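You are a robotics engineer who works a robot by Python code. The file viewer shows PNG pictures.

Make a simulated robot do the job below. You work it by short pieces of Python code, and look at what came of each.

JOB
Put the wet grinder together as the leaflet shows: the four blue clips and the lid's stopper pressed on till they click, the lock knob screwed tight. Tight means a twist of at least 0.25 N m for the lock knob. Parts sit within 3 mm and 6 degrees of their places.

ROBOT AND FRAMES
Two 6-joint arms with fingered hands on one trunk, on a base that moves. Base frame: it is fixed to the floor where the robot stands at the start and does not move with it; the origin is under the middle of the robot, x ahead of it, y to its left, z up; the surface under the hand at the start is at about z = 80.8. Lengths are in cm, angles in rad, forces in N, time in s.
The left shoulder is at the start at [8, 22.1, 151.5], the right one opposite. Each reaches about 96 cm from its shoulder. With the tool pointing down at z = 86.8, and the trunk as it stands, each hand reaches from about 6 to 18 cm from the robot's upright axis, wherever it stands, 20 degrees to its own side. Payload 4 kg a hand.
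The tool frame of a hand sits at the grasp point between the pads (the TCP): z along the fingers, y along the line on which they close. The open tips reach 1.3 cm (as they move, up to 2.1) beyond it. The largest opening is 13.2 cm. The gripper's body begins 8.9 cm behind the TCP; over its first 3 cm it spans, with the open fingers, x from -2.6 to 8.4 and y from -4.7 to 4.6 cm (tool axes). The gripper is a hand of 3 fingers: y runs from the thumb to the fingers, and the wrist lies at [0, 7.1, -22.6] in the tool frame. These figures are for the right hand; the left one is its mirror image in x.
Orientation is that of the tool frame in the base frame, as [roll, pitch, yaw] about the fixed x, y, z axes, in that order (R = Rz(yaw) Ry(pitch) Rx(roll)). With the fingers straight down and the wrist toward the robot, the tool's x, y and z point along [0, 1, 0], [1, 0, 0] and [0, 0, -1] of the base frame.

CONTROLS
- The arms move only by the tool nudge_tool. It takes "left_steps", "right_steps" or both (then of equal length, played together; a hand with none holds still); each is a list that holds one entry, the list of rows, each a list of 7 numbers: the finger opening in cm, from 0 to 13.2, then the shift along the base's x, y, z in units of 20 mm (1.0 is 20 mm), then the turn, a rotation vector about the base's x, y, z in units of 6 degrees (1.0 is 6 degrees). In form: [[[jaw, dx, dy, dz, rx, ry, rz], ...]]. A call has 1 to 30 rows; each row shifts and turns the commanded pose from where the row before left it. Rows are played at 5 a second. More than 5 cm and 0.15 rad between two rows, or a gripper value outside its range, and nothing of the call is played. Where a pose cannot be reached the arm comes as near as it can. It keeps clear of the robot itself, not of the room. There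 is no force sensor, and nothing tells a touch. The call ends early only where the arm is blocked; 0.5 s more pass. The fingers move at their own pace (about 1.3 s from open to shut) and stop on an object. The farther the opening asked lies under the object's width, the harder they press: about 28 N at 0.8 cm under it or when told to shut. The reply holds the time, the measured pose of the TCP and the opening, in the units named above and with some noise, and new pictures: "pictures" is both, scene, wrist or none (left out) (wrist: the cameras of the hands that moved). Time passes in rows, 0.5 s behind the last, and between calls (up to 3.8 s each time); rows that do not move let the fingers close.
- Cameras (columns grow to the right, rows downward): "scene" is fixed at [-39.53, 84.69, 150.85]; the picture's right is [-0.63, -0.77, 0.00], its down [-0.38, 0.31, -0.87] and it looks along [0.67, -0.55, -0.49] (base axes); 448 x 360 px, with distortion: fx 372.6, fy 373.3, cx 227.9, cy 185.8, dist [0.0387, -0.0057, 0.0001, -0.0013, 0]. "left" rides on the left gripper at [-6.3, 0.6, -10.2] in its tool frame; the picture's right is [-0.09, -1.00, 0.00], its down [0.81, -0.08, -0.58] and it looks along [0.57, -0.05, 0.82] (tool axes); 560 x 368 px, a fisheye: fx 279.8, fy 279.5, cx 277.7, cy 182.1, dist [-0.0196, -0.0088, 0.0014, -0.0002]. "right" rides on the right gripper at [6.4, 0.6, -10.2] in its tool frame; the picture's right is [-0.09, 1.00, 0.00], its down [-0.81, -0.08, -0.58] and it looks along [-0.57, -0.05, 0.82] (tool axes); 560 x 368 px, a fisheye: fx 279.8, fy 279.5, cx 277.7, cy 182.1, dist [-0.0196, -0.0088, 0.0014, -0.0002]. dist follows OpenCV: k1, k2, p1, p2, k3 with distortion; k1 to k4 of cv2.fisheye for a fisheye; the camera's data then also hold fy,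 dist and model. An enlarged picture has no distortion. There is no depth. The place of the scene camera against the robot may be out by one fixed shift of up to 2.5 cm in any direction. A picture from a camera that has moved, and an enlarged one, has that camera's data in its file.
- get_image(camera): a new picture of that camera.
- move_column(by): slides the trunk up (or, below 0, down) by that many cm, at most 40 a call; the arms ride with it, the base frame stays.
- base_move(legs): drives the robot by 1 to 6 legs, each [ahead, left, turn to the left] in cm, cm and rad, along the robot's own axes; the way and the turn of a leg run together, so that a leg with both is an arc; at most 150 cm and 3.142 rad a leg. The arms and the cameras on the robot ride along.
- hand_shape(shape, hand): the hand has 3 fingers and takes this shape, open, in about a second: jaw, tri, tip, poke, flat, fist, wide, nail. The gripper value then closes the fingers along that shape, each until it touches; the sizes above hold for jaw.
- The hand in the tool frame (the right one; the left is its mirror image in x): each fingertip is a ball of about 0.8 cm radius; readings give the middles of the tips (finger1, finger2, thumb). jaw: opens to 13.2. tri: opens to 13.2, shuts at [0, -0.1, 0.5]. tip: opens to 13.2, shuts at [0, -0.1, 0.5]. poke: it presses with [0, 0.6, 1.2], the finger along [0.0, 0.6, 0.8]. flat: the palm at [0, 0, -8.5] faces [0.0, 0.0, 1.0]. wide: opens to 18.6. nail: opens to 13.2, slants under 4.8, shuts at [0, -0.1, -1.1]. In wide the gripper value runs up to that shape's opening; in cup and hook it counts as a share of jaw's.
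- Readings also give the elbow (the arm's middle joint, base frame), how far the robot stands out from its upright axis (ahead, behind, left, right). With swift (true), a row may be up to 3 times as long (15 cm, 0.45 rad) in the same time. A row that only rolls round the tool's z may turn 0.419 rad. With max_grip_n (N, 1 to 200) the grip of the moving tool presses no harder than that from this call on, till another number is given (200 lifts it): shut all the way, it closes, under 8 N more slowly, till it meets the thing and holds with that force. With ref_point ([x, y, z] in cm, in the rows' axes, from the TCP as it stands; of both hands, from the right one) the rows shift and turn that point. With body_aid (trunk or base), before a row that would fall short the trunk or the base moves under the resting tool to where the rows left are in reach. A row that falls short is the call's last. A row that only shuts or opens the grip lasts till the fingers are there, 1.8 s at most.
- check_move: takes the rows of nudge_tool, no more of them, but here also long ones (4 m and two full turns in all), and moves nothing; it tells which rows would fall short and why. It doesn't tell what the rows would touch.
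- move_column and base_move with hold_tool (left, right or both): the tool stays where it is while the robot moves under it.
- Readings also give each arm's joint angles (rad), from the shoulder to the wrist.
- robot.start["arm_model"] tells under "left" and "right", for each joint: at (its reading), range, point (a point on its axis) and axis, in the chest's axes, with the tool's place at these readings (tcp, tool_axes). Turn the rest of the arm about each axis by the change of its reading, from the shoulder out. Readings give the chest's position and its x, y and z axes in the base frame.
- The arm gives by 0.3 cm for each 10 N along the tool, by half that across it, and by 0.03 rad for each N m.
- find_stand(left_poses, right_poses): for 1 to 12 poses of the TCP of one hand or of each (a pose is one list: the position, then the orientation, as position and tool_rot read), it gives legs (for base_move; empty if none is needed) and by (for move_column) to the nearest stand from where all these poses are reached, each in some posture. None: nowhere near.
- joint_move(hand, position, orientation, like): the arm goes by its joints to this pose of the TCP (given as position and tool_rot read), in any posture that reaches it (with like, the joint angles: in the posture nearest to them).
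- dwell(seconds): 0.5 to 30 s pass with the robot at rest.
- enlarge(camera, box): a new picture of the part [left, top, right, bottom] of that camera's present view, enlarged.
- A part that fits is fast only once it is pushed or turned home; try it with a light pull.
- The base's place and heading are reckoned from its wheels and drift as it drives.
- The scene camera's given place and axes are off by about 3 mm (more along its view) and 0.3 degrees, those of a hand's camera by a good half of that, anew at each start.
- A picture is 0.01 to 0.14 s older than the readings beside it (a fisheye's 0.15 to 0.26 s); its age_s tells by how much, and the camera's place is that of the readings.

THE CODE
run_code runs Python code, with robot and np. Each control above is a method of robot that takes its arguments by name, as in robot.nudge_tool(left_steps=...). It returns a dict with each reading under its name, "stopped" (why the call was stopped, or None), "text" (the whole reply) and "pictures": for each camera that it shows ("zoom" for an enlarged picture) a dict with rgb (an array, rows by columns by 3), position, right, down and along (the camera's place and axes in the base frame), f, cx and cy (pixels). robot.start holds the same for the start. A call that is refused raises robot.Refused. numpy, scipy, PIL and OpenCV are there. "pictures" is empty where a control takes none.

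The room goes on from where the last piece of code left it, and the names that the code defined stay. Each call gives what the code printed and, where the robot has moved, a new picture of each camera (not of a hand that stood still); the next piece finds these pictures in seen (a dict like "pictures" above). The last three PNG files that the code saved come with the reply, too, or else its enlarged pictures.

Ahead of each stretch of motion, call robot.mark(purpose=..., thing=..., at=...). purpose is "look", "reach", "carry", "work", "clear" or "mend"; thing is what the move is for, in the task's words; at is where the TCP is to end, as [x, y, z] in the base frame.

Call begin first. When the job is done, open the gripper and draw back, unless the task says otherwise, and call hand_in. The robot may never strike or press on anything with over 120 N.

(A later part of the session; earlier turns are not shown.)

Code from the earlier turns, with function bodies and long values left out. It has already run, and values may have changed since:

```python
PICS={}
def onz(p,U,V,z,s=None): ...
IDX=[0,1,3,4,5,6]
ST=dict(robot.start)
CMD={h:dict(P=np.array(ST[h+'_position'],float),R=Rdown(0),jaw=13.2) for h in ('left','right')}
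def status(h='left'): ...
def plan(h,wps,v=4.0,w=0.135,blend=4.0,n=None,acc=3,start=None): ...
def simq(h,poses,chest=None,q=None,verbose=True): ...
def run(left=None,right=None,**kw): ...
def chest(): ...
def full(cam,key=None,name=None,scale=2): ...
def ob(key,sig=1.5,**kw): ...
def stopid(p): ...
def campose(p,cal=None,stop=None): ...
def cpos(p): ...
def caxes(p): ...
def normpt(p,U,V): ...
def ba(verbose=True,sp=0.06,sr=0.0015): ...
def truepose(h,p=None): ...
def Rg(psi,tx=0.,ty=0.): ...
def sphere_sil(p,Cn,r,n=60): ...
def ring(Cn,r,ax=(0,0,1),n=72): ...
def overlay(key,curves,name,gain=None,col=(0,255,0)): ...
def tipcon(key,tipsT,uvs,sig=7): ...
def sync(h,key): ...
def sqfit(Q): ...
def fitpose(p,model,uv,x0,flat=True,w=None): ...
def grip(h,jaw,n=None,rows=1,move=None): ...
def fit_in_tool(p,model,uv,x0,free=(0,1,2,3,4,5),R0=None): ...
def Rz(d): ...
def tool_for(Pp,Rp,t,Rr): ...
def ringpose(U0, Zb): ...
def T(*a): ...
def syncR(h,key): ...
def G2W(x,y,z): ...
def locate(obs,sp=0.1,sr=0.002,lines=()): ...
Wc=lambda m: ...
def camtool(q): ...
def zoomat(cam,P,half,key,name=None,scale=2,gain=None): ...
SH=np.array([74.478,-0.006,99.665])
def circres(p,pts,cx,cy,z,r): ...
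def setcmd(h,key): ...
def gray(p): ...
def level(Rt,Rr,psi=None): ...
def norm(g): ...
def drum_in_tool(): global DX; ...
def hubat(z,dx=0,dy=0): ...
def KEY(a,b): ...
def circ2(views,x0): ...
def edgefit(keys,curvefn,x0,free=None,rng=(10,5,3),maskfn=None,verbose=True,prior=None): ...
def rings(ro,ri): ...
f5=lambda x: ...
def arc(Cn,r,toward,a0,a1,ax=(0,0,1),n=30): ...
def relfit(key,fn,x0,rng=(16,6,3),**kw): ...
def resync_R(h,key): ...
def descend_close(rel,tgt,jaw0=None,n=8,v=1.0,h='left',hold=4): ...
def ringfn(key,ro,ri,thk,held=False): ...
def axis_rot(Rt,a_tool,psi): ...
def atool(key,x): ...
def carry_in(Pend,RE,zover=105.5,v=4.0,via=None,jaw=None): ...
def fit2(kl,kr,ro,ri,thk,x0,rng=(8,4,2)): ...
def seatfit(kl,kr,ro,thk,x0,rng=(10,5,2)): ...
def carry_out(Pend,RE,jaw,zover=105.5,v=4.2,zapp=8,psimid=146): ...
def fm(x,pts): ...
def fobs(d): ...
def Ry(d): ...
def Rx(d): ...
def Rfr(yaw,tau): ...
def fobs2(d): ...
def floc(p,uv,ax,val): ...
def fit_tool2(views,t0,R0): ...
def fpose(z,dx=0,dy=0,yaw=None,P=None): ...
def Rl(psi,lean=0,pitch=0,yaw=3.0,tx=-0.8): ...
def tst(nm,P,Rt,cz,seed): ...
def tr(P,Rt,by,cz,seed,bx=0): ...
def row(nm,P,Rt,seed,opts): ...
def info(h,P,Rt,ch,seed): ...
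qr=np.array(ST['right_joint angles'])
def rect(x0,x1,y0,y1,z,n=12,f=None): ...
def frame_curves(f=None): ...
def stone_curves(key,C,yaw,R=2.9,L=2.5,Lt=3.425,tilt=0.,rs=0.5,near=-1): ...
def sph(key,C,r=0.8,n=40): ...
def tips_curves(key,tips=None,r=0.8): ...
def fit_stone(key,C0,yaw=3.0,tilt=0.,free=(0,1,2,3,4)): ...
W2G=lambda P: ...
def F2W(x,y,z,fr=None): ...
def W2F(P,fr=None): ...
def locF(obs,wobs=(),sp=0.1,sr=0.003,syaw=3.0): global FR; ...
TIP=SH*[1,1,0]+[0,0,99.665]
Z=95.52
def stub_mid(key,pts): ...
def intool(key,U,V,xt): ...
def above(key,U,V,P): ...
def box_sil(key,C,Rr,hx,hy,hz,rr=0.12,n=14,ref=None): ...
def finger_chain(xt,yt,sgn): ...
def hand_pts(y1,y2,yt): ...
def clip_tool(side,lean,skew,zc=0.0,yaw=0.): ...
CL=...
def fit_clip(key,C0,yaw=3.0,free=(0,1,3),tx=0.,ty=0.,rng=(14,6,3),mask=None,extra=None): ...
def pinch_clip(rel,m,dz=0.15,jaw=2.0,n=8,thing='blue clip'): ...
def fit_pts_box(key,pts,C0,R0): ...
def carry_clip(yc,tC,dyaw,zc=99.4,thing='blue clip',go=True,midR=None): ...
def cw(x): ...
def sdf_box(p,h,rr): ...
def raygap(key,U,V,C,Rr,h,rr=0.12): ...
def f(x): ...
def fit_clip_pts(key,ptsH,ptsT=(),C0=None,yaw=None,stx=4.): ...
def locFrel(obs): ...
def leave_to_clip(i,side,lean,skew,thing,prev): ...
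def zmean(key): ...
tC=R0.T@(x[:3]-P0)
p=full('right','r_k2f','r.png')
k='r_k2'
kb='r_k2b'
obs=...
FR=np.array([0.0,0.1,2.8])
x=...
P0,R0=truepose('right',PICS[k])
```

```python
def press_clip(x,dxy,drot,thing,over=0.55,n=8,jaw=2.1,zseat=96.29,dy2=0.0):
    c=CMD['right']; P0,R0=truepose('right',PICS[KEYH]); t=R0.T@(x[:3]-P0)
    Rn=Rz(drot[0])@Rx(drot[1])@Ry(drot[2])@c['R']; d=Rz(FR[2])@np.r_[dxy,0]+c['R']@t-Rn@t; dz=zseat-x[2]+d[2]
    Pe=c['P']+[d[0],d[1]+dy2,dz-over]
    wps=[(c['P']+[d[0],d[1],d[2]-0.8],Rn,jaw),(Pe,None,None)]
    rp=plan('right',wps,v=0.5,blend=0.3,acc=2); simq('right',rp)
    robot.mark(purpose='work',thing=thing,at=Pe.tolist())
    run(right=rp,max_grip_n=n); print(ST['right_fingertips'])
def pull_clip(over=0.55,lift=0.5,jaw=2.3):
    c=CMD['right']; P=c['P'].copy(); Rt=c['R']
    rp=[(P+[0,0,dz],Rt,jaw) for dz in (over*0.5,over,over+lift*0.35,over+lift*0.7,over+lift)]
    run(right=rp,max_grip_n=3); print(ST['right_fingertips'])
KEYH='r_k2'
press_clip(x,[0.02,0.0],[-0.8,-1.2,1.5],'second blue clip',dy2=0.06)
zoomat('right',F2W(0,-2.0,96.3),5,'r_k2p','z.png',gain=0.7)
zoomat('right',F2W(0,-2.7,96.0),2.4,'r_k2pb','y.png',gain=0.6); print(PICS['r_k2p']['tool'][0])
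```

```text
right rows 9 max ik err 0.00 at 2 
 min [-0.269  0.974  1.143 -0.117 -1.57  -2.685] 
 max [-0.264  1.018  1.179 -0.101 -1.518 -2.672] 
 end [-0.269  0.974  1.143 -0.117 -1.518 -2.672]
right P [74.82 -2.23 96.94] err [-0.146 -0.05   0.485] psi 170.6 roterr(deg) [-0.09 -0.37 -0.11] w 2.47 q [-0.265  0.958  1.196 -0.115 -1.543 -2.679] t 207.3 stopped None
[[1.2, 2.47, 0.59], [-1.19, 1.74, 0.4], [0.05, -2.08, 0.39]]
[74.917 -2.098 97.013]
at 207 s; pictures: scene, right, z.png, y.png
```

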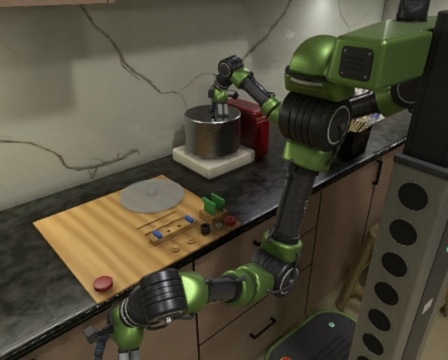

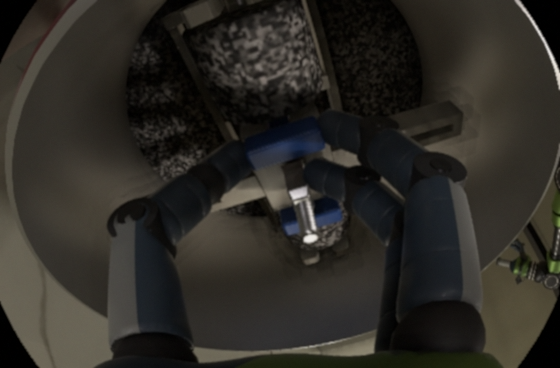

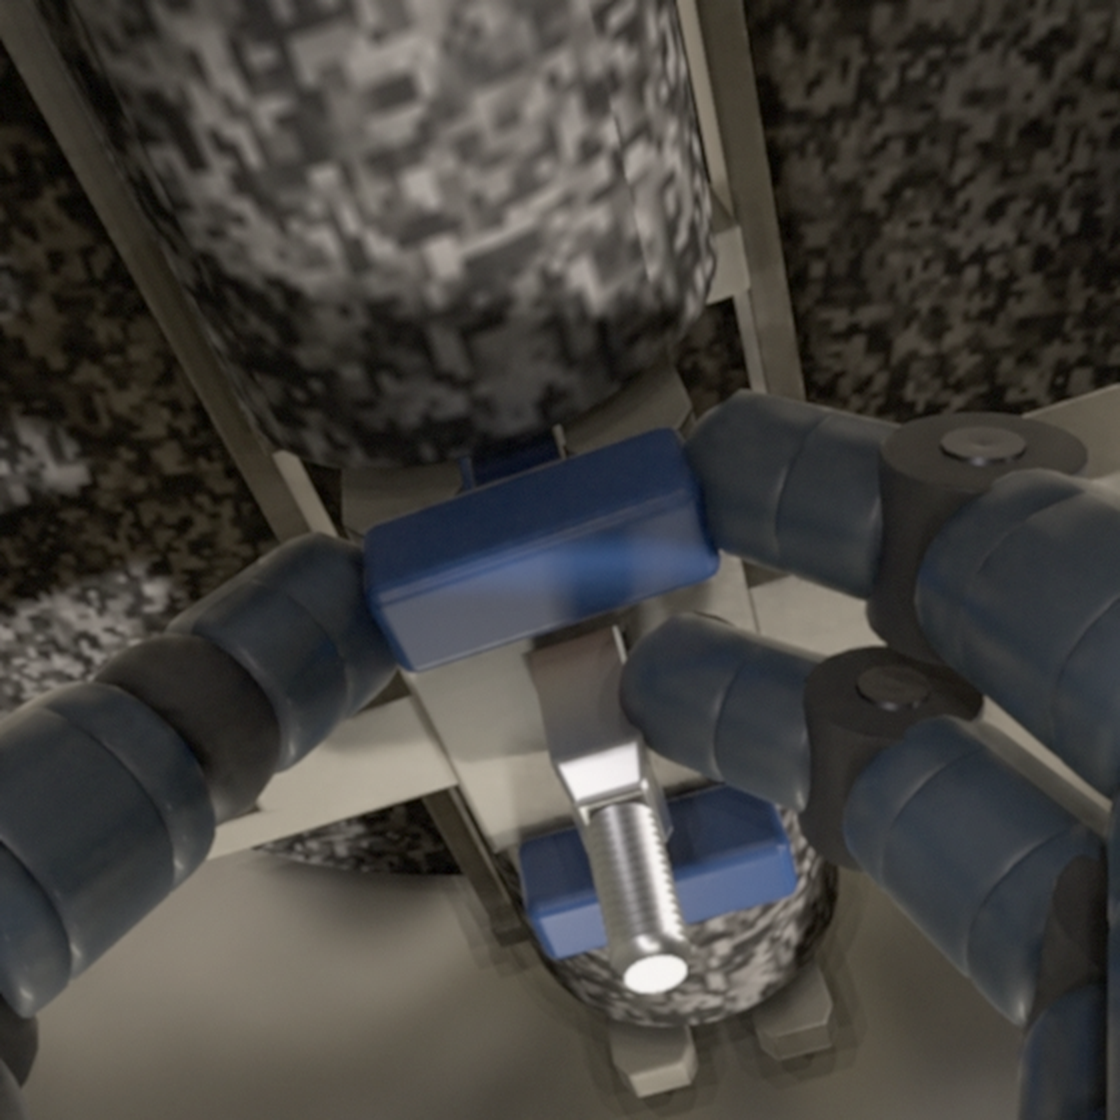

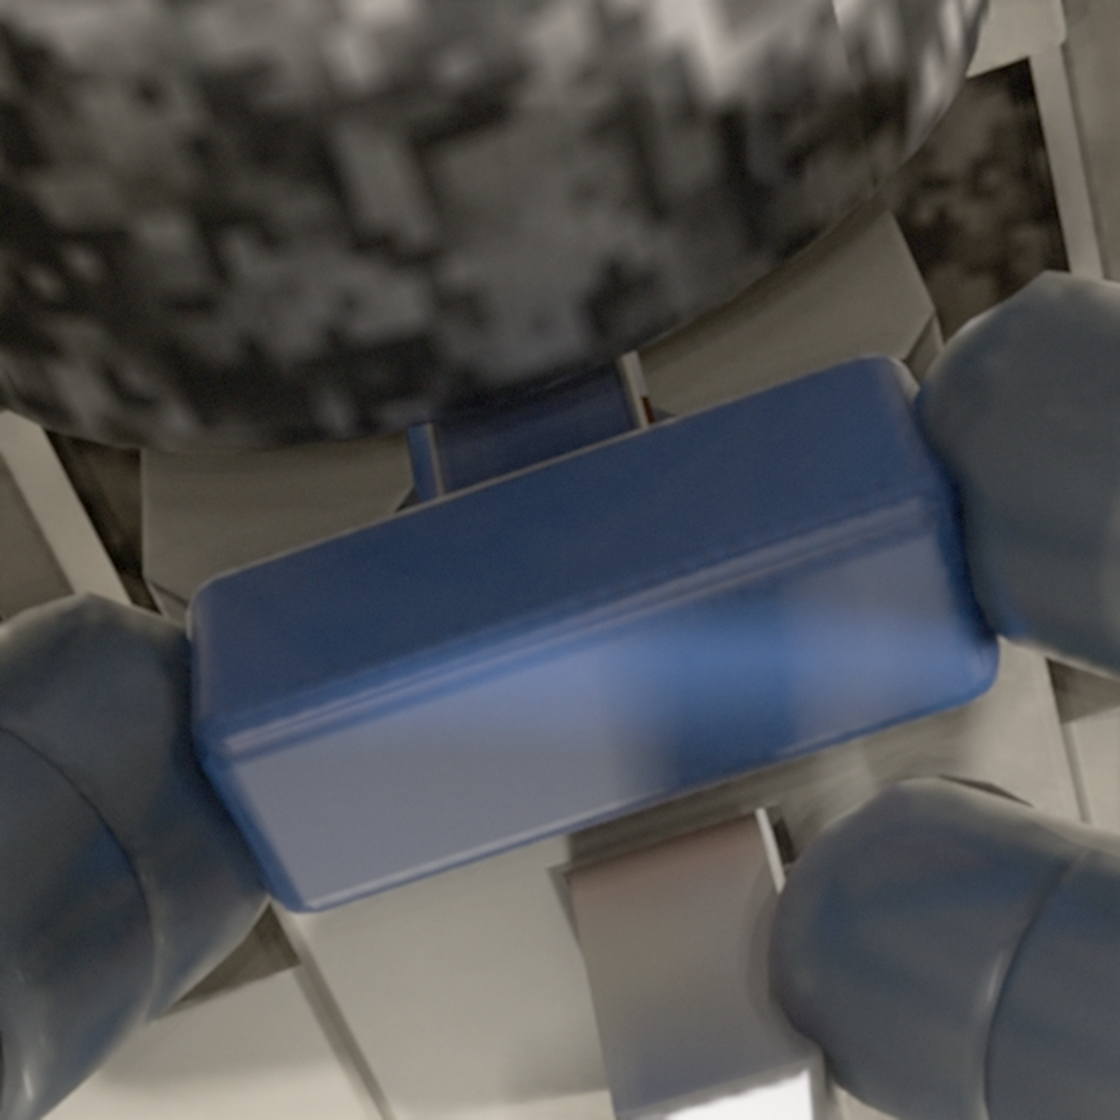

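```python
k='r_k2p'
obs=[(k,(2.03,-0.8,Z),412,697),(k,(2.03,0.8,Z),457,784),(k,(-2.03,-0.8,Z),748,590),(k,(2.03,2.26,Z),494,852),(k,(1.72,9.49,Z),638,1096),(k,(0.77,9.49,Z),687,1086),(k,(-0.77,9.49,Z),777,1062),(k,(-1.72,9.49,Z),823,1050),('r_k2pb',(1.92,-3.12,95.32),142,573),('r_k2pb',(-1.92,-3.12,95.32),936,313)]
locF(obs,[(k,TIP,656,972)])
x=fit_clip_pts('r_k2pb',[(250,562),(810,370),(360,903),(950,708),(188,640),(192,740),(255,868),(275,897),(912,380),(997,650)])
pull_clip()
zoomat('right',F2W(0,-2.0,96.3),5,'r_k2r','z.png',gain=0.7)
zoomat('right',F2W(0,-2.7,96.0),2.4,'r_k2rb','y.png',gain=0.6); print(PICS['r_k2r']['tool'][0])
```

```text
stop [ 0.06  0.09 -0.  ] [-0.98  0.04 -0.03] frame [-0.025  0.101  2.733] res [-0.01 -0.03 -0.02 -0.02  0.01  0.01 -0.04 -0.   -0.06  0.02  0.01 -0.04 -0.04 -0.01  0.11 -0.04  0.    0.04  0.04  0.03  0.02  0.05]
res [ 0.01 -0.    0.01 -0.    0.    0.    0.01 -0.01  0.   -0.  ]
TCP [74.97 -2.17 96.88] in tool [0.64 0.25 0.53] F [-0.01 -2.76 96.29] yaw,tx,ty [ 4.1 -1.8  0.3] tongue tip [-0.02 -2.84 93.67]
right P [74.96 -2.25 97.34] err [-0.006 -0.07  -0.165] psi 170.9 roterr(deg) [-0.17 -0.19  0.15] w 2.47 q [-0.267  0.967  1.196 -0.115 -1.553 -2.679] t 208.5 stopped None
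[[1.2, 2.47, 0.59], [-1.14, 1.85, 0.45], [0.0, -2.24, 0.57]]
[74.906 -2.096 97.221]
at 209 s; pictures: scene, right, z.png, y.png
```

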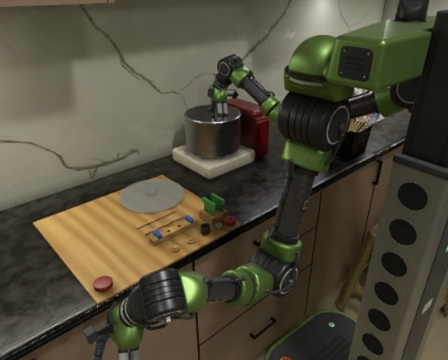

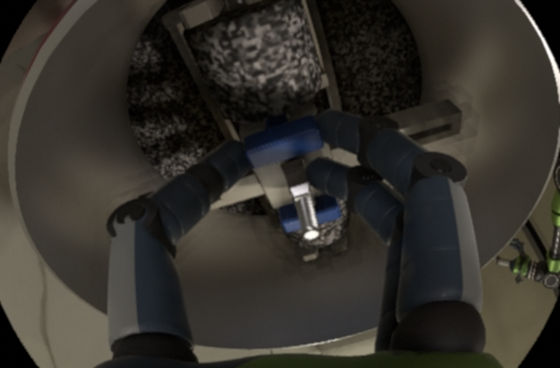

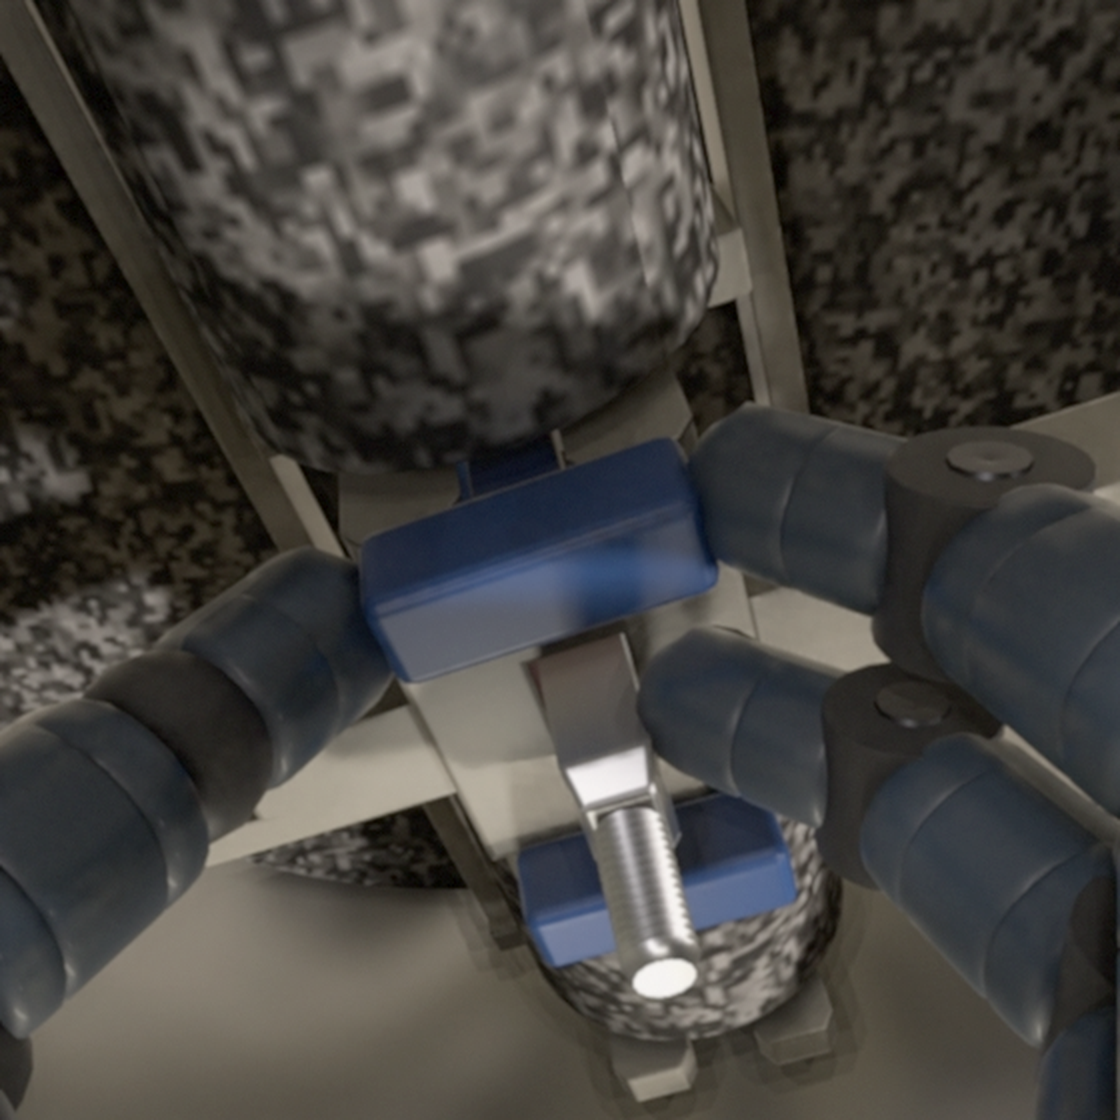

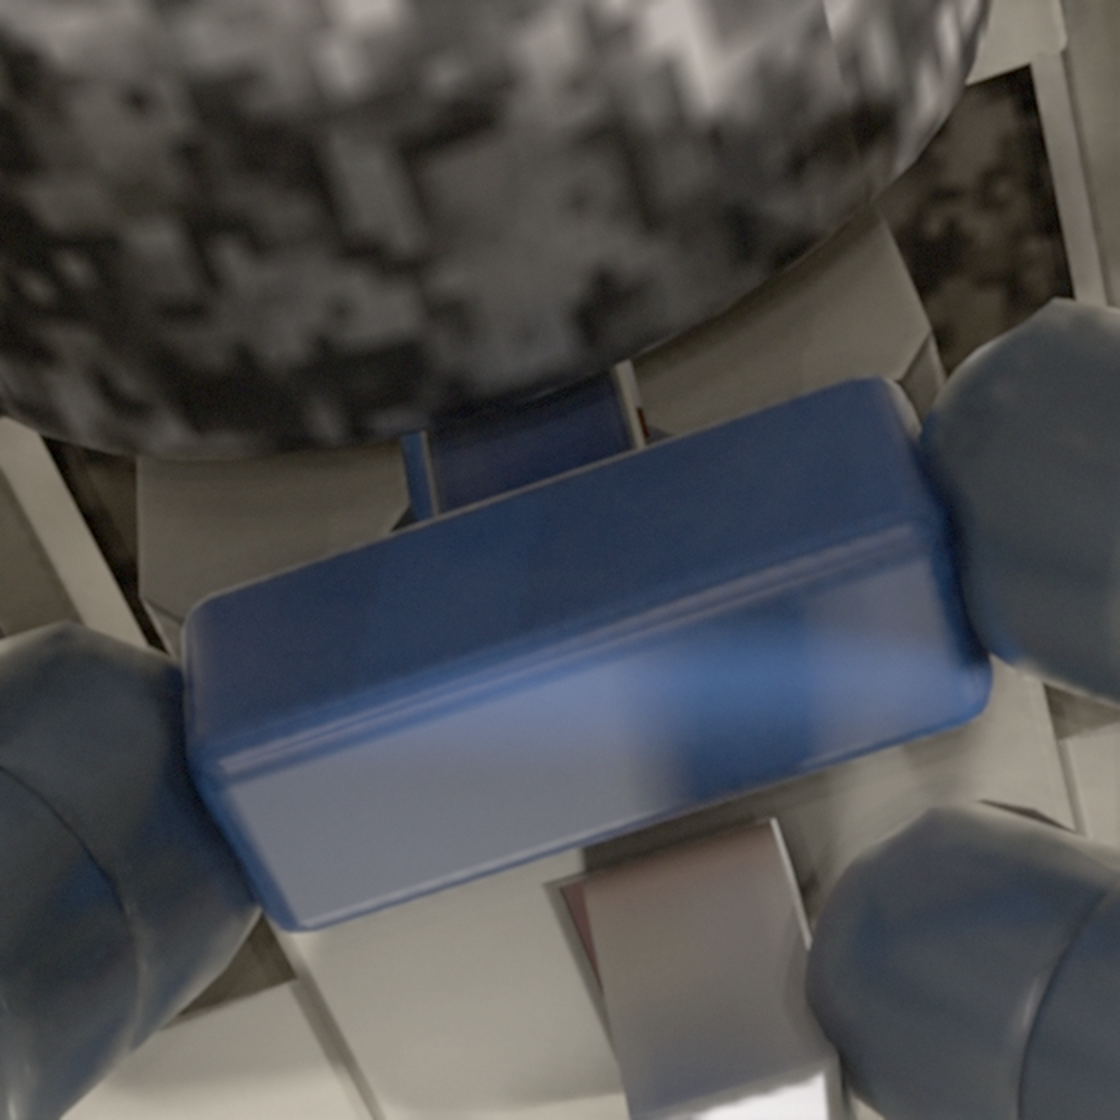

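```python
k='r_st'
obs=[(k,(2.03,-2.26,Z),521,544),(k,(-2.03,-2.26,Z),671,529),(k,(2.03,2.26,Z),549,692),(k,(-2.03,2.26,Z),682,681),(k,(4.44,-0.27,Z),450,622),(k,(-4.44,-0.27,Z),764,594),(k,(1.72,9.49,Z),594,870)]
FRs=FR.copy(); FR=np.array([0,0.1,0.6]); locF(obs,[(k,TIP,600,678)]); FR=FRs
for nm,z,pts in (('rim in',102.0,[(560,57),(38,520),(250,130),(900,145),(600,1043),(130,850)]),('floor',89.7,[(590,133),(287,450),(937,470),(420,188),(760,180),(450,742),(790,757)])):
    Q=np.array([onz(PICS[k],U,V,z) for U,V in pts])-SH*[1,1,0]; print(nm,np.hypot(Q[:,0],Q[:,1]).round(2))
for lean,skew in ((-18,10),(-20,11)):
    Rc,m=clip_tool(-1,lean,skew,yaw=3.0)
    for nm,P in (('pick',CL[1]+[0,0,0.3]),('hover',F2W(0,9.1,99.8)),('seat',F2W(0,9.1,96.5)),('over',F2W(-3.5,6.5,106.5))):
        q,e,pts=info('right',P-Rc@m,Rc,chest(),qr); print(lean,skew,nm,'%.2f'%e,q[IDX].round(2))
for lean,skew in ((18,10),(16,9)):
    Rc,m=clip_tool(1,lean,skew,yaw=3.0)
    for nm,P in (('pick',CL[4]+[0,0,0.3]),('pickhover',CL[4]+[0,0,3.5]),('hover',F2W(0,-9.1,99.8)),('seat',F2W(0,-9.1,96.5)),('over',F2W(-3.5,-3,106.5))):
        q,e,pts=info('right',P-Rc@m,Rc,chest(),qr); print(lean,skew,nm,'%.2f'%e,q[IDX].round(3))
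```

```text
stop [ 0.09 -0.03 -0.25] [-0.53  0.05 -0.04] frame [0.043 0.166 0.815] res [-0.02 -0.    0.    0.02  0.02  0.    0.04 -0.01  0.01 -0.03 -0.04 -0.02 -0.01 -0.02 -0.01  0.05]
rim in [10.7  10.81 10.84 10.95 10.94 11.74]
floor [10.73 10.76 10.85 10.77 10.66 10.62 11.22]
-18 10 pick 0.00 [-1.14  0.85  0.98 -0.45 -1.17 -2.07]
-18 10 hover 0.00 [-0.35  0.99  1.18  0.14 -1.38 -2.87]
-18 10 seat 0.00 [-0.35  0.94  1.17  0.14 -1.32 -2.88]
-18 10 over 0.00 [-0.33  1.    1.39  0.16 -1.6  -2.85]
-20 11 pick 0.00 [-1.14  0.82  1.03 -0.43 -1.14 -2.09]
-20 11 hover 0.00 [-0.34  0.98  1.19  0.19 -1.36 -2.88]
-20 11 seat 0.00 [-0.34  0.93  1.18  0.19 -1.31 -2.89]
-20 11 over 0.00 [-0.32  0.99  1.4   0.2  -1.59 -2.85]
18 10 pick 0.11 [-1.185  1.234  0.212 -0.799 -1.525 -1.878]
18 10 pickhover 0.00 [-1.185  1.164  0.449 -0.801 -1.645 -2.   ]
18 10 hover 0.00 [-0.347  0.98   1.19  -0.538 -1.549 -2.954]
18 10 seat 0.00 [-0.347  0.933  1.181 -0.539 -1.501 -2.925]
18 10 over 0.00 [-0.457  1.061  1.245 -0.606 -1.71  -2.954]
16 9 pick 0.00 [-1.181  1.102  0.491 -0.781 -1.596 -1.979]
16 9 pickhover 0.00 [-1.181  1.094  0.602 -0.785 -1.668 -2.051]
16 9 hover 0.00 [-0.334  0.976  1.209 -0.492 -1.554 -2.962]
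16 9 seat 0.00 [-0.334  0.928  1.201 -0.493 -1.504 -2.935]
16 9 over 0.00 [-0.444  1.057  1.266 -0.562 -1.716 -2.957]
at 209 s; pictures: none, as the robot has not moved
```

```python
FR=np.array([-0.02,0.1,2.7])
o,rp,RC,mC,Gc=leave_to_clip(1,-1,-20,9,'third blue clip','second blue clip')
robot.mark(purpose='clear',thing='second blue clip',at=rp[3][0].tolist()); run(right=o)
robot.mark(purpose='reach',thing='third blue clip',at=Gc.tolist()); run(right=rp); print(ST['right_fingertips'])
zoomat('right',CL[1]+[0,0,0.5],4.0,'r_c1',None)
x,rel,it,fn=fit_clip('r_c1',CL[1],free=(0,1,2,3))
overlay('r_c1',fn(x),'y.png',gain=0.8)
print(PICS['r_c1']['tool'][0],PICS['r_c1']['read'][0],CMD['right']['P'])
```

```text
right rows 18 max ik err 0.00 at 15 
 min [-1.14   0.819  1.095 -0.438 -1.78  -2.682] 
 max [-0.267  1.046  1.526 -0.116 -1.231 -2.089] 
 end [-1.14   0.831  1.095 -0.438 -1.231 -2.089]
near rim [[67.3, 5.6, 105.0], [65.1, 9.3, 104.6]]
right P [74.86 -2.1  97.45] err [-0.106  0.08  -0.055] psi 170.9 roterr(deg) [-0.19 -0.3   0.13] w 4.32 q [-0.267  0.969  1.196 -0.115 -1.555 -2.679] t 209.9 stopped None
right P [40.95 44.74 87.68] err [-0.05  -0.085 -0.108] psi -168.7 roterr(deg) [-0.4   0.05 -0.18] w 4.32 q [-1.145  0.819  1.127 -0.442 -1.25  -2.091] t 214.1 stopped None
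[[1.18, 2.86, 0.53], [-1.24, 2.87, 0.43], [-0.02, -3.0, 0.45]]
edgefit [40.92  45.871 84.089  2.833  0.     0.     1.665  0.565  0.635] inl 0.95 n 56
rel [-0.054  1.154 -3.576] in tool [0.112 0.042 3.756]
[40.974 44.717 87.665] [40.95 44.74 87.68] [41.    44.825 87.788]
at 214 s; pictures: scene, right, y.png
```

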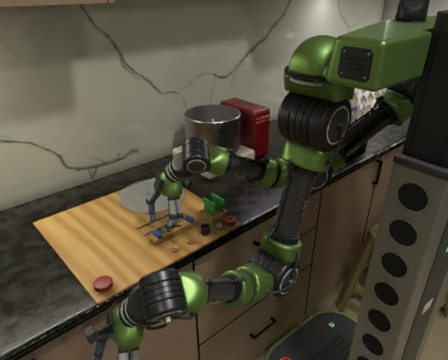

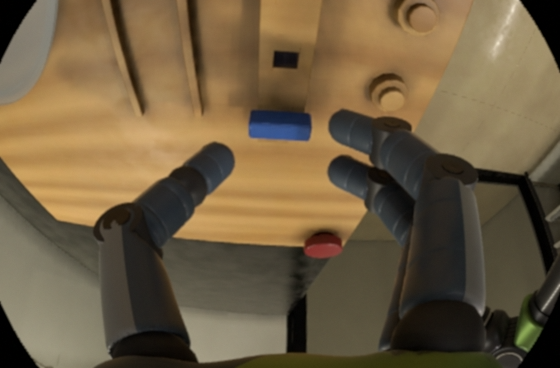

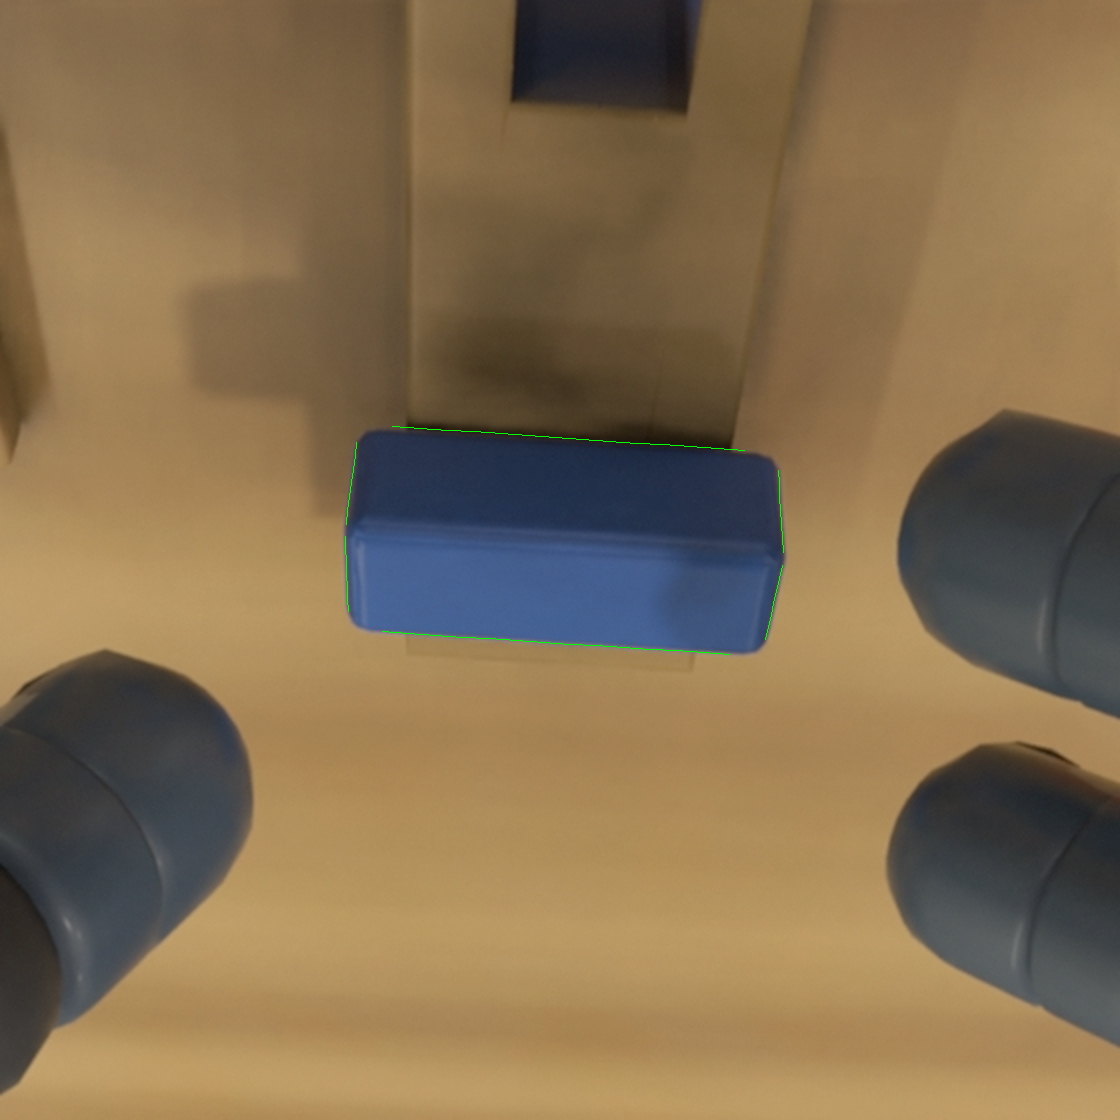

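```python
pinch_clip(rel,mC,dz=0.28,jaw=2.2,n=6,thing='third blue clip')
zoomat('right',CL[1],3.0,'r_c1g','z.png',gain=0.7)
```

```text
right P [41.07 45.27 84.69] err [ 0.043  0.006 -0.021] psi -168.6 roterr(deg) [-0.18  0.1  -0.12] w 3.02 q [-1.147  0.815  1.045 -0.457 -1.173 -2.049] t 217.0 stopped None
[[1.21, 2.22, 0.47], [-1.18, 2.3, 0.56], [0.02, -2.25, 0.3]]
at 217 s; pictures: scene, right, z.png
```

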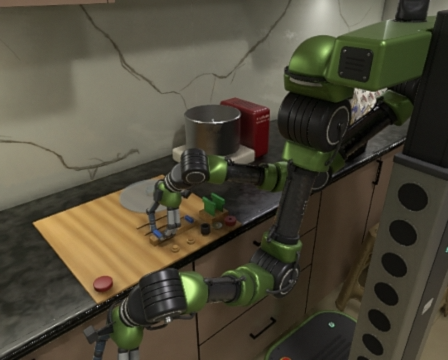

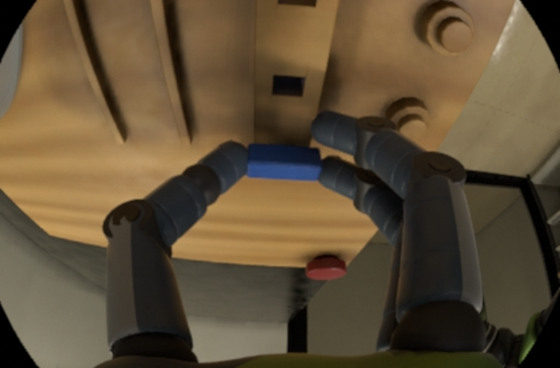

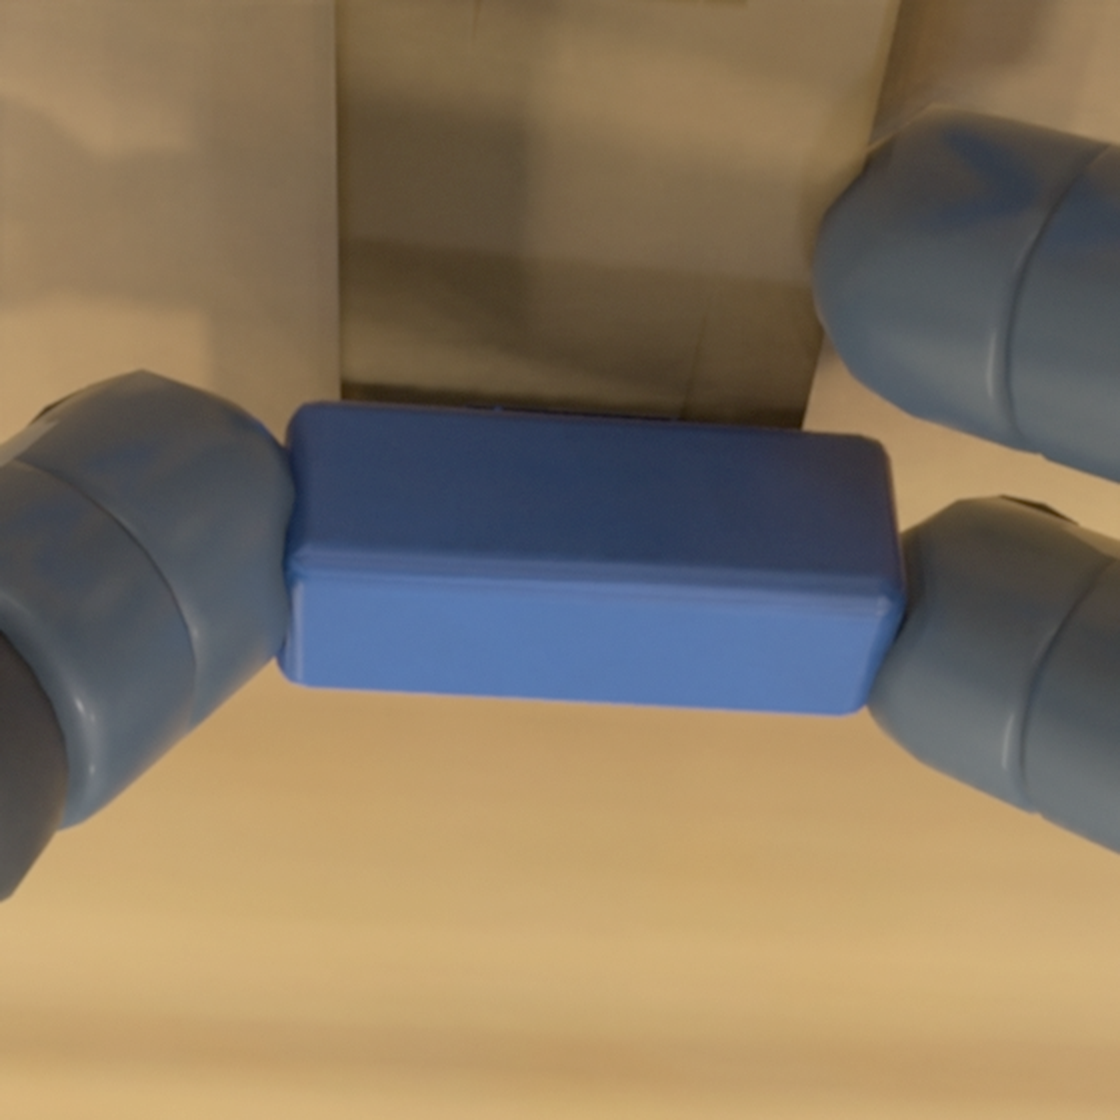

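```python
x=fit_clip_pts('r_c1g',[(340,402),(830,433),(330,688),(820,714),(287,432),(277,655),(893,470),(905,580),(895,650),(872,698)],yaw=3.0)
P0,R0=truepose('right',PICS['r_c1g']); tC=R0.T@(x[:3]-P0); yawC=x[3]
rp=carry_clip(8.9,tC,FR[2]-yawC,zc=99.5,thing='third blue clip')
p=full('right','r_k3f','r.png'); p['tool']=camtool(p)
zoomat('right',F2W(0,6.0,97.0),6,'r_k3','z.png',gain=0.7)
zoomat('right',F2W(0,9.0,97.8),2.9,'r_k3b','y.png',gain=0.6)
```

```text
res [-0.   -0.   -0.01 -0.01  0.    0.   -0.01 -0.    0.02  0.  ]
TCP [41.02 45.25 84.63] in tool [-0.4   0.15  0.59] F [-31.48  47.23  84.19] yaw,tx,ty [ 0.6 -4.1 -2. ] tongue tip [-31.4   47.04  81.58]
right rows 19 max ik err 0.00 at 18 
 min [-1.14   0.779  1.04  -0.447 -1.664 -2.885] 
 max [-0.334  1.023  1.622  0.192 -1.182 -2.064] 
 end [-0.338  0.984  1.167  0.192 -1.355 -2.885]
z near rim [[65.7, 11.5, 106.1], [68.5, 8.7, 106.4], [71.2, 7.2, 105.9], [73.7, 8.1, 103.6], [74.3, 8.5, 101.2], [74.3, 8.5, 99.9]] [[41.0, 45.3, 86.0], [41.1, 45.2, 88.5], [42.2, 43.5, 91.1]]
right P [74.25  8.55 99.89] err [-0.042  0.094 -0.043] psi -166.4 roterr(deg) [-0.27 -0.04  0.07] w 2.62 q [-0.34   0.97   1.21   0.188 -1.375 -2.882] t 221.4 stopped None
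[[1.17, 1.62, 0.45], [-1.18, 2.3, 0.56], [0.02, -2.26, 0.42]]
at 221 s; pictures: scene, right, r.png, z.png, y.png
```

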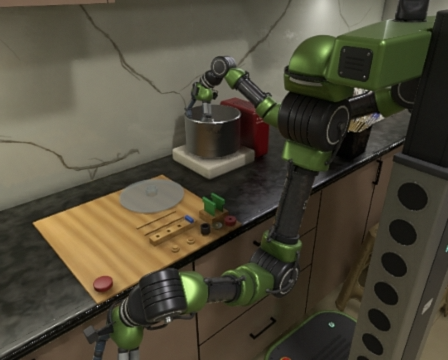

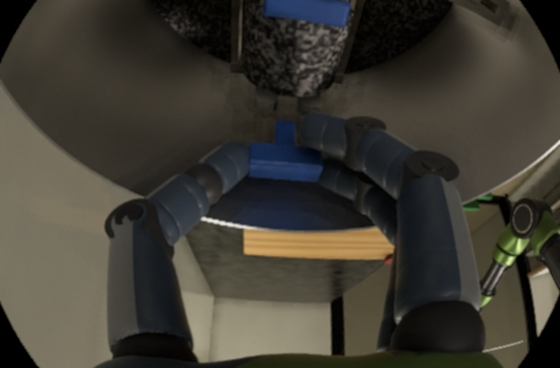

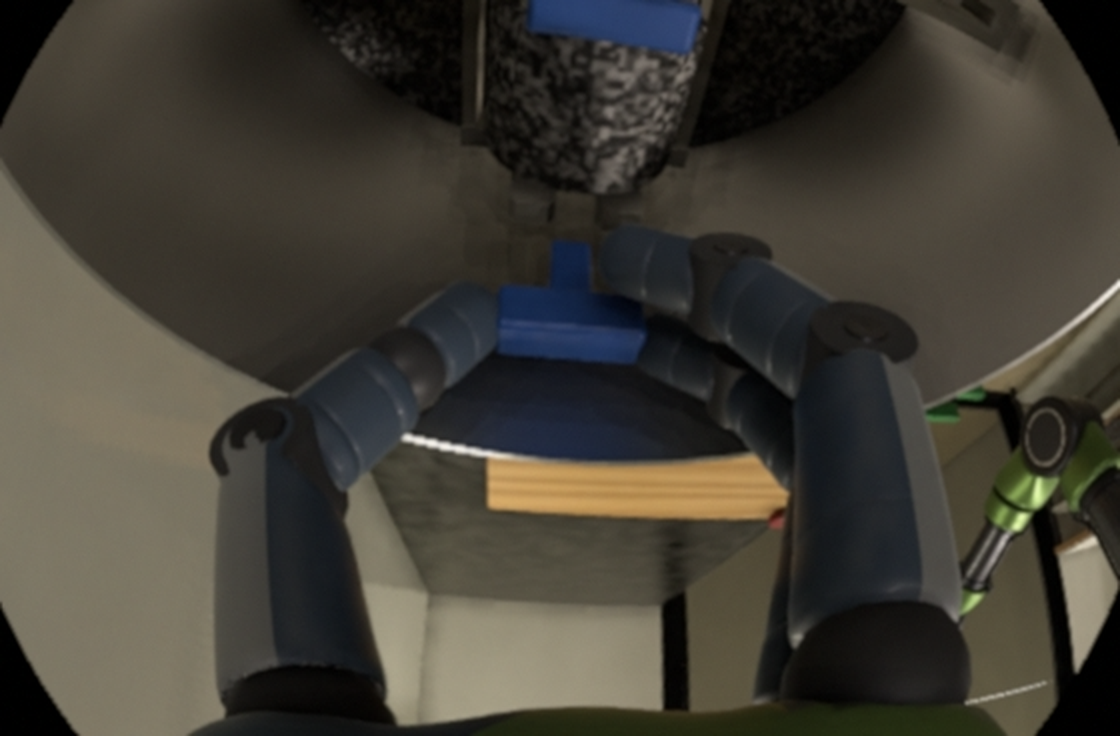

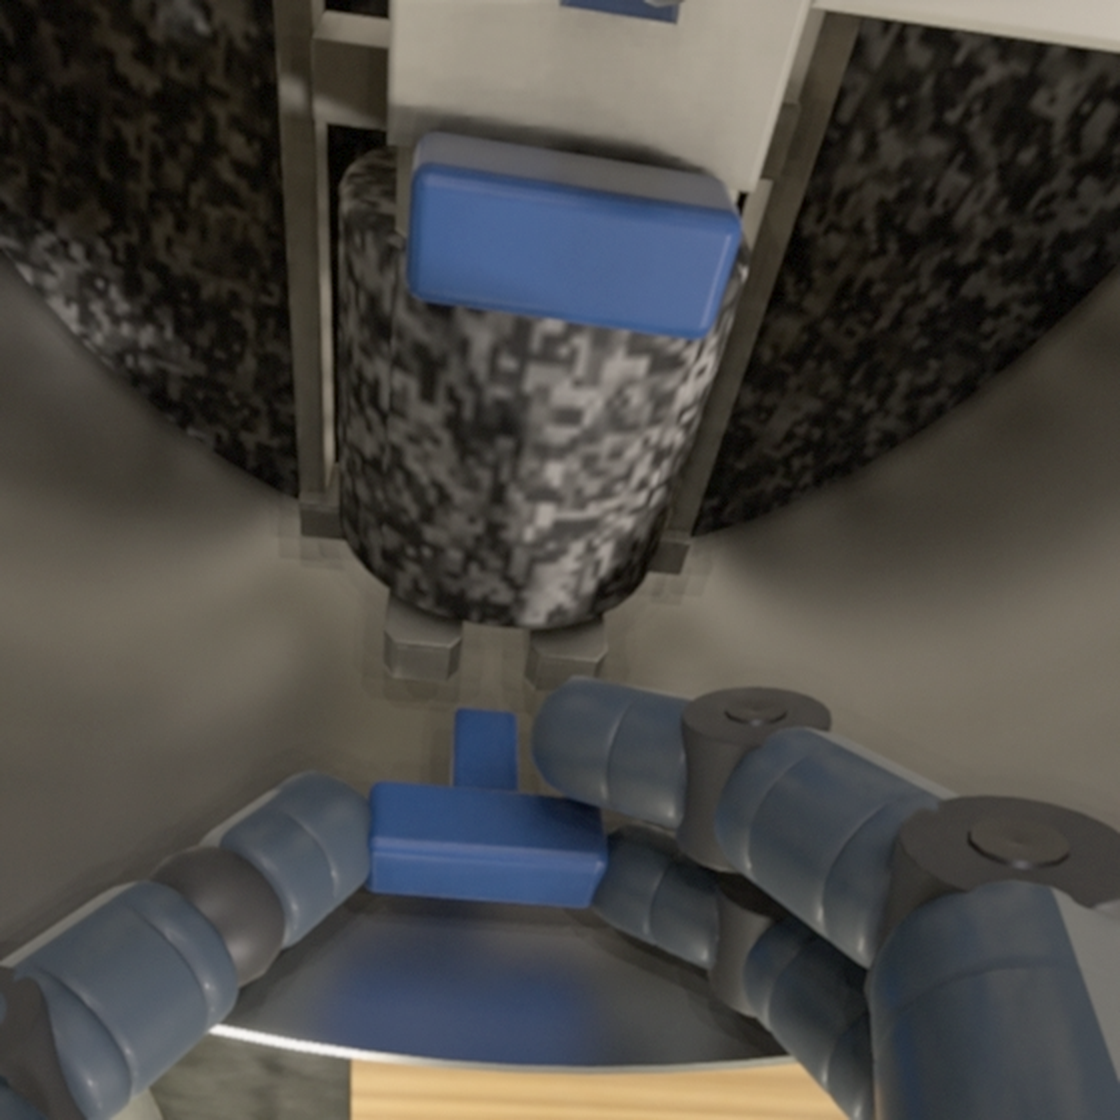

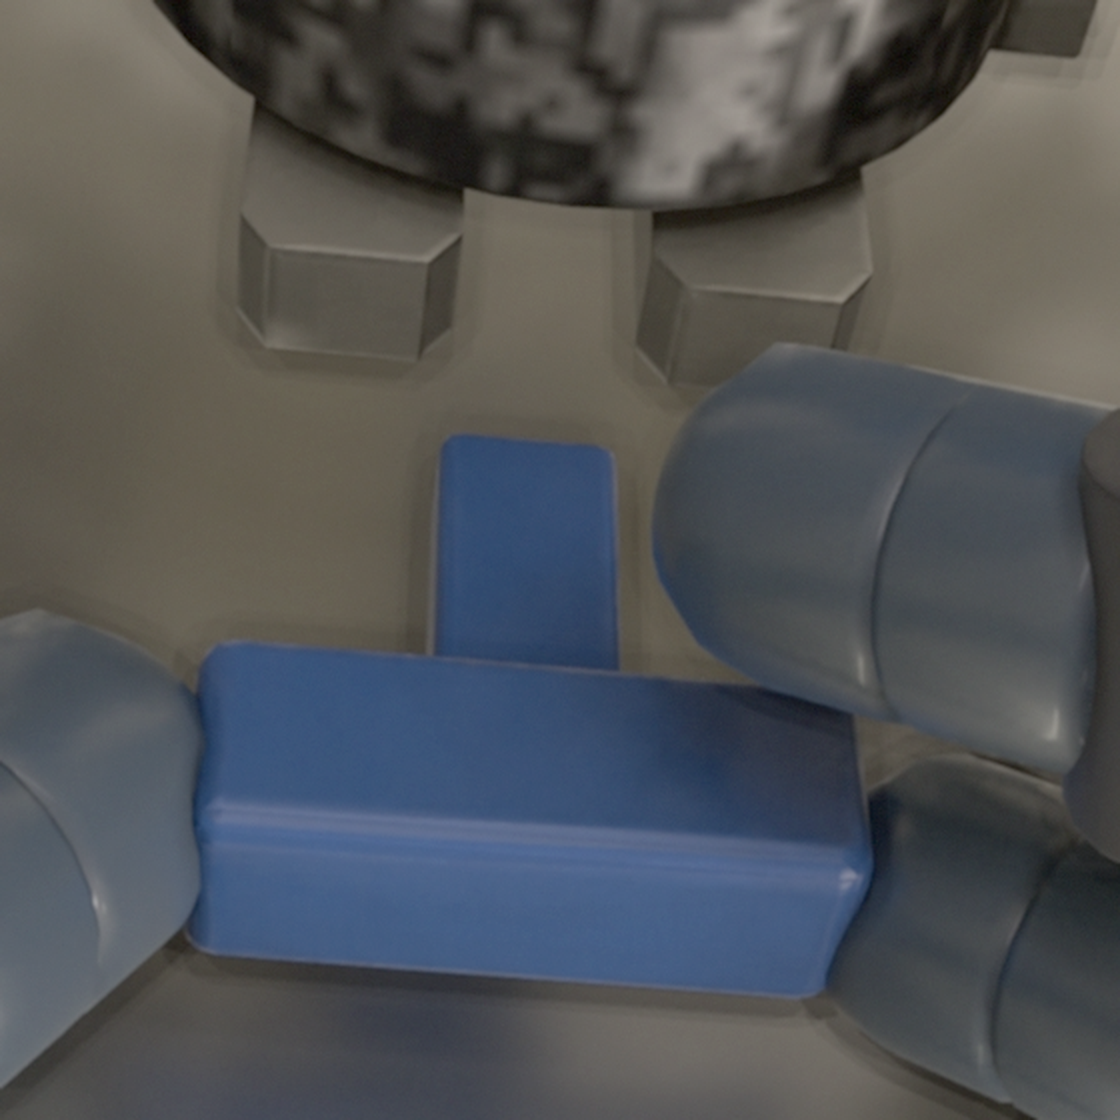

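```python
k='r_k3'; kb='r_k3b'
obs=[(kb,(1.72,8.72,Z),268,247),(kb,(0.77,8.72,Z),427,261),(kb,(1.72,9.49,Z),265,348),(kb,(0.77,9.49,Z),418,360),(kb,(-0.77,8.72,Z),688,286),(kb,(-1.72,8.72,Z),843,301),(kb,(-0.77,9.49,Z),669,385),(k,(2.03,2.26,Z),388,146),(k,(-2.03,2.26,Z),755,190),(k,(-2.03,0.8,Z),812,9)]
locF(obs)
print('seated clip 1:'); fit_clip_pts(k,[(450,133),(700,172),(440,306),(680,337),(411,190),(407,275),(738,240),(715,320),(733,200),(415,155)],C0=F2W(0,2.7,96.2))
x=fit_clip_pts(kb,[(260,644),(720,682),(230,956),(790,995),(198,685),(186,915),(856,740),(871,850),(840,950),(829,980)],[(439,470),(431,640),(475,435),(590,445),(615,470),(619,660)],stx=10)
P0,R0=truepose('right',PICS[k]); print([W2F(P0+R0@t).round(2) for t in PICS[k]['tips']])
for U,V in [(215,1025),(400,1060),(600,1067),(780,1058)]: 
    Q=W2F(onz(PICS[k],U,V,102.0)); print('rim',Q.round(2),np.hypot(Q[0],Q[1]).round(2))
```

```text
stop [-0.02 -0.06  0.04] [-0.08  0.09  0.  ] frame [0.004 0.009 3.007] res [ 0.   -0.02  0.01 -0.01 -0.01 -0.01  0.    0.01  0.   -0.    0.02  0.   -0.01  0.01 -0.02 -0.01  0.01  0.04 -0.01 -0.01]
seated clip 1:
res [ 0.01 -0.    0.01 -0.    0.   -0.   -0.01  0.02 -0.01 -0.  ]
TCP [74.43  8.45 99.98] in tool [6.49 1.65 1.53] F [ 0.02  2.65 96.29] yaw,tx,ty [ 2.  -2.4 -1. ] tongue tip [ 0.06  2.54 93.67]
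res [-0.   -0.01  0.   -0.01  0.01 -0.   -0.    0.01 -0.   -0.01  0.01 -0.   -0.   -0.    0.01  0.  ]
TCP [74.43  8.45 99.98] in tool [-0.47  0.18  0.74] F [ 0.12  9.08 99.42] yaw,tx,ty [ 3.4  2.7 -0.4] tongue tip [ 0.14  9.21 96.81]
[array([-0.97,  7.21, 99.07]), array([-2.09,  9.29, 99.7 ]), array([ 2.61,  8.97, 99.72])]
rim [  3.64  10.32 102.  ] 10.94
rim [  1.07  11.01 102.  ] 11.06
rim [ -1.83  10.77 102.  ] 10.93
rim [ -4.24  10.08 102.  ] 10.94
at 221 s; pictures: none, as the robot has not moved
```

```python
KEYH='r_k3'
press_clip(x,[-0.13,-0.03],[-0.4,-1.0,0.3],'third blue clip',over=0.65)
zoomat('right',F2W(0,6.0,96.3),5,'r_k3p','z.png',gain=0.7)
zoomat('right',F2W(0,9.0,96.0),2.6,'r_k3pb','y.png',gain=0.6); print(PICS['r_k3p']['tool'][0])
```

```text
right rows 9 max ik err 0.00 at 7 
 min [-0.347  0.93   1.16   0.17  -1.357 -2.888] 
 max [-0.343  0.977  1.174  0.184 -1.304 -2.88 ] 
 end [-0.347  0.93   1.16   0.172 -1.304 -2.888]
right P [74.18  8.46 96.99] err [0.018 0.033 0.832] psi -166.9 roterr(deg) [-0.07 -0.21 -0.05] w 2.54 q [-0.344  0.93   1.192  0.175 -1.328 -2.887] t 223.5 stopped None
[[1.17, 0.95, 0.06], [-1.18, 2.3, 0.56], [0.06, -2.09, 0.42]]
[74.188  8.537 96.934]
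at 224 s; pictures: scene, right, z.png, y.png
```

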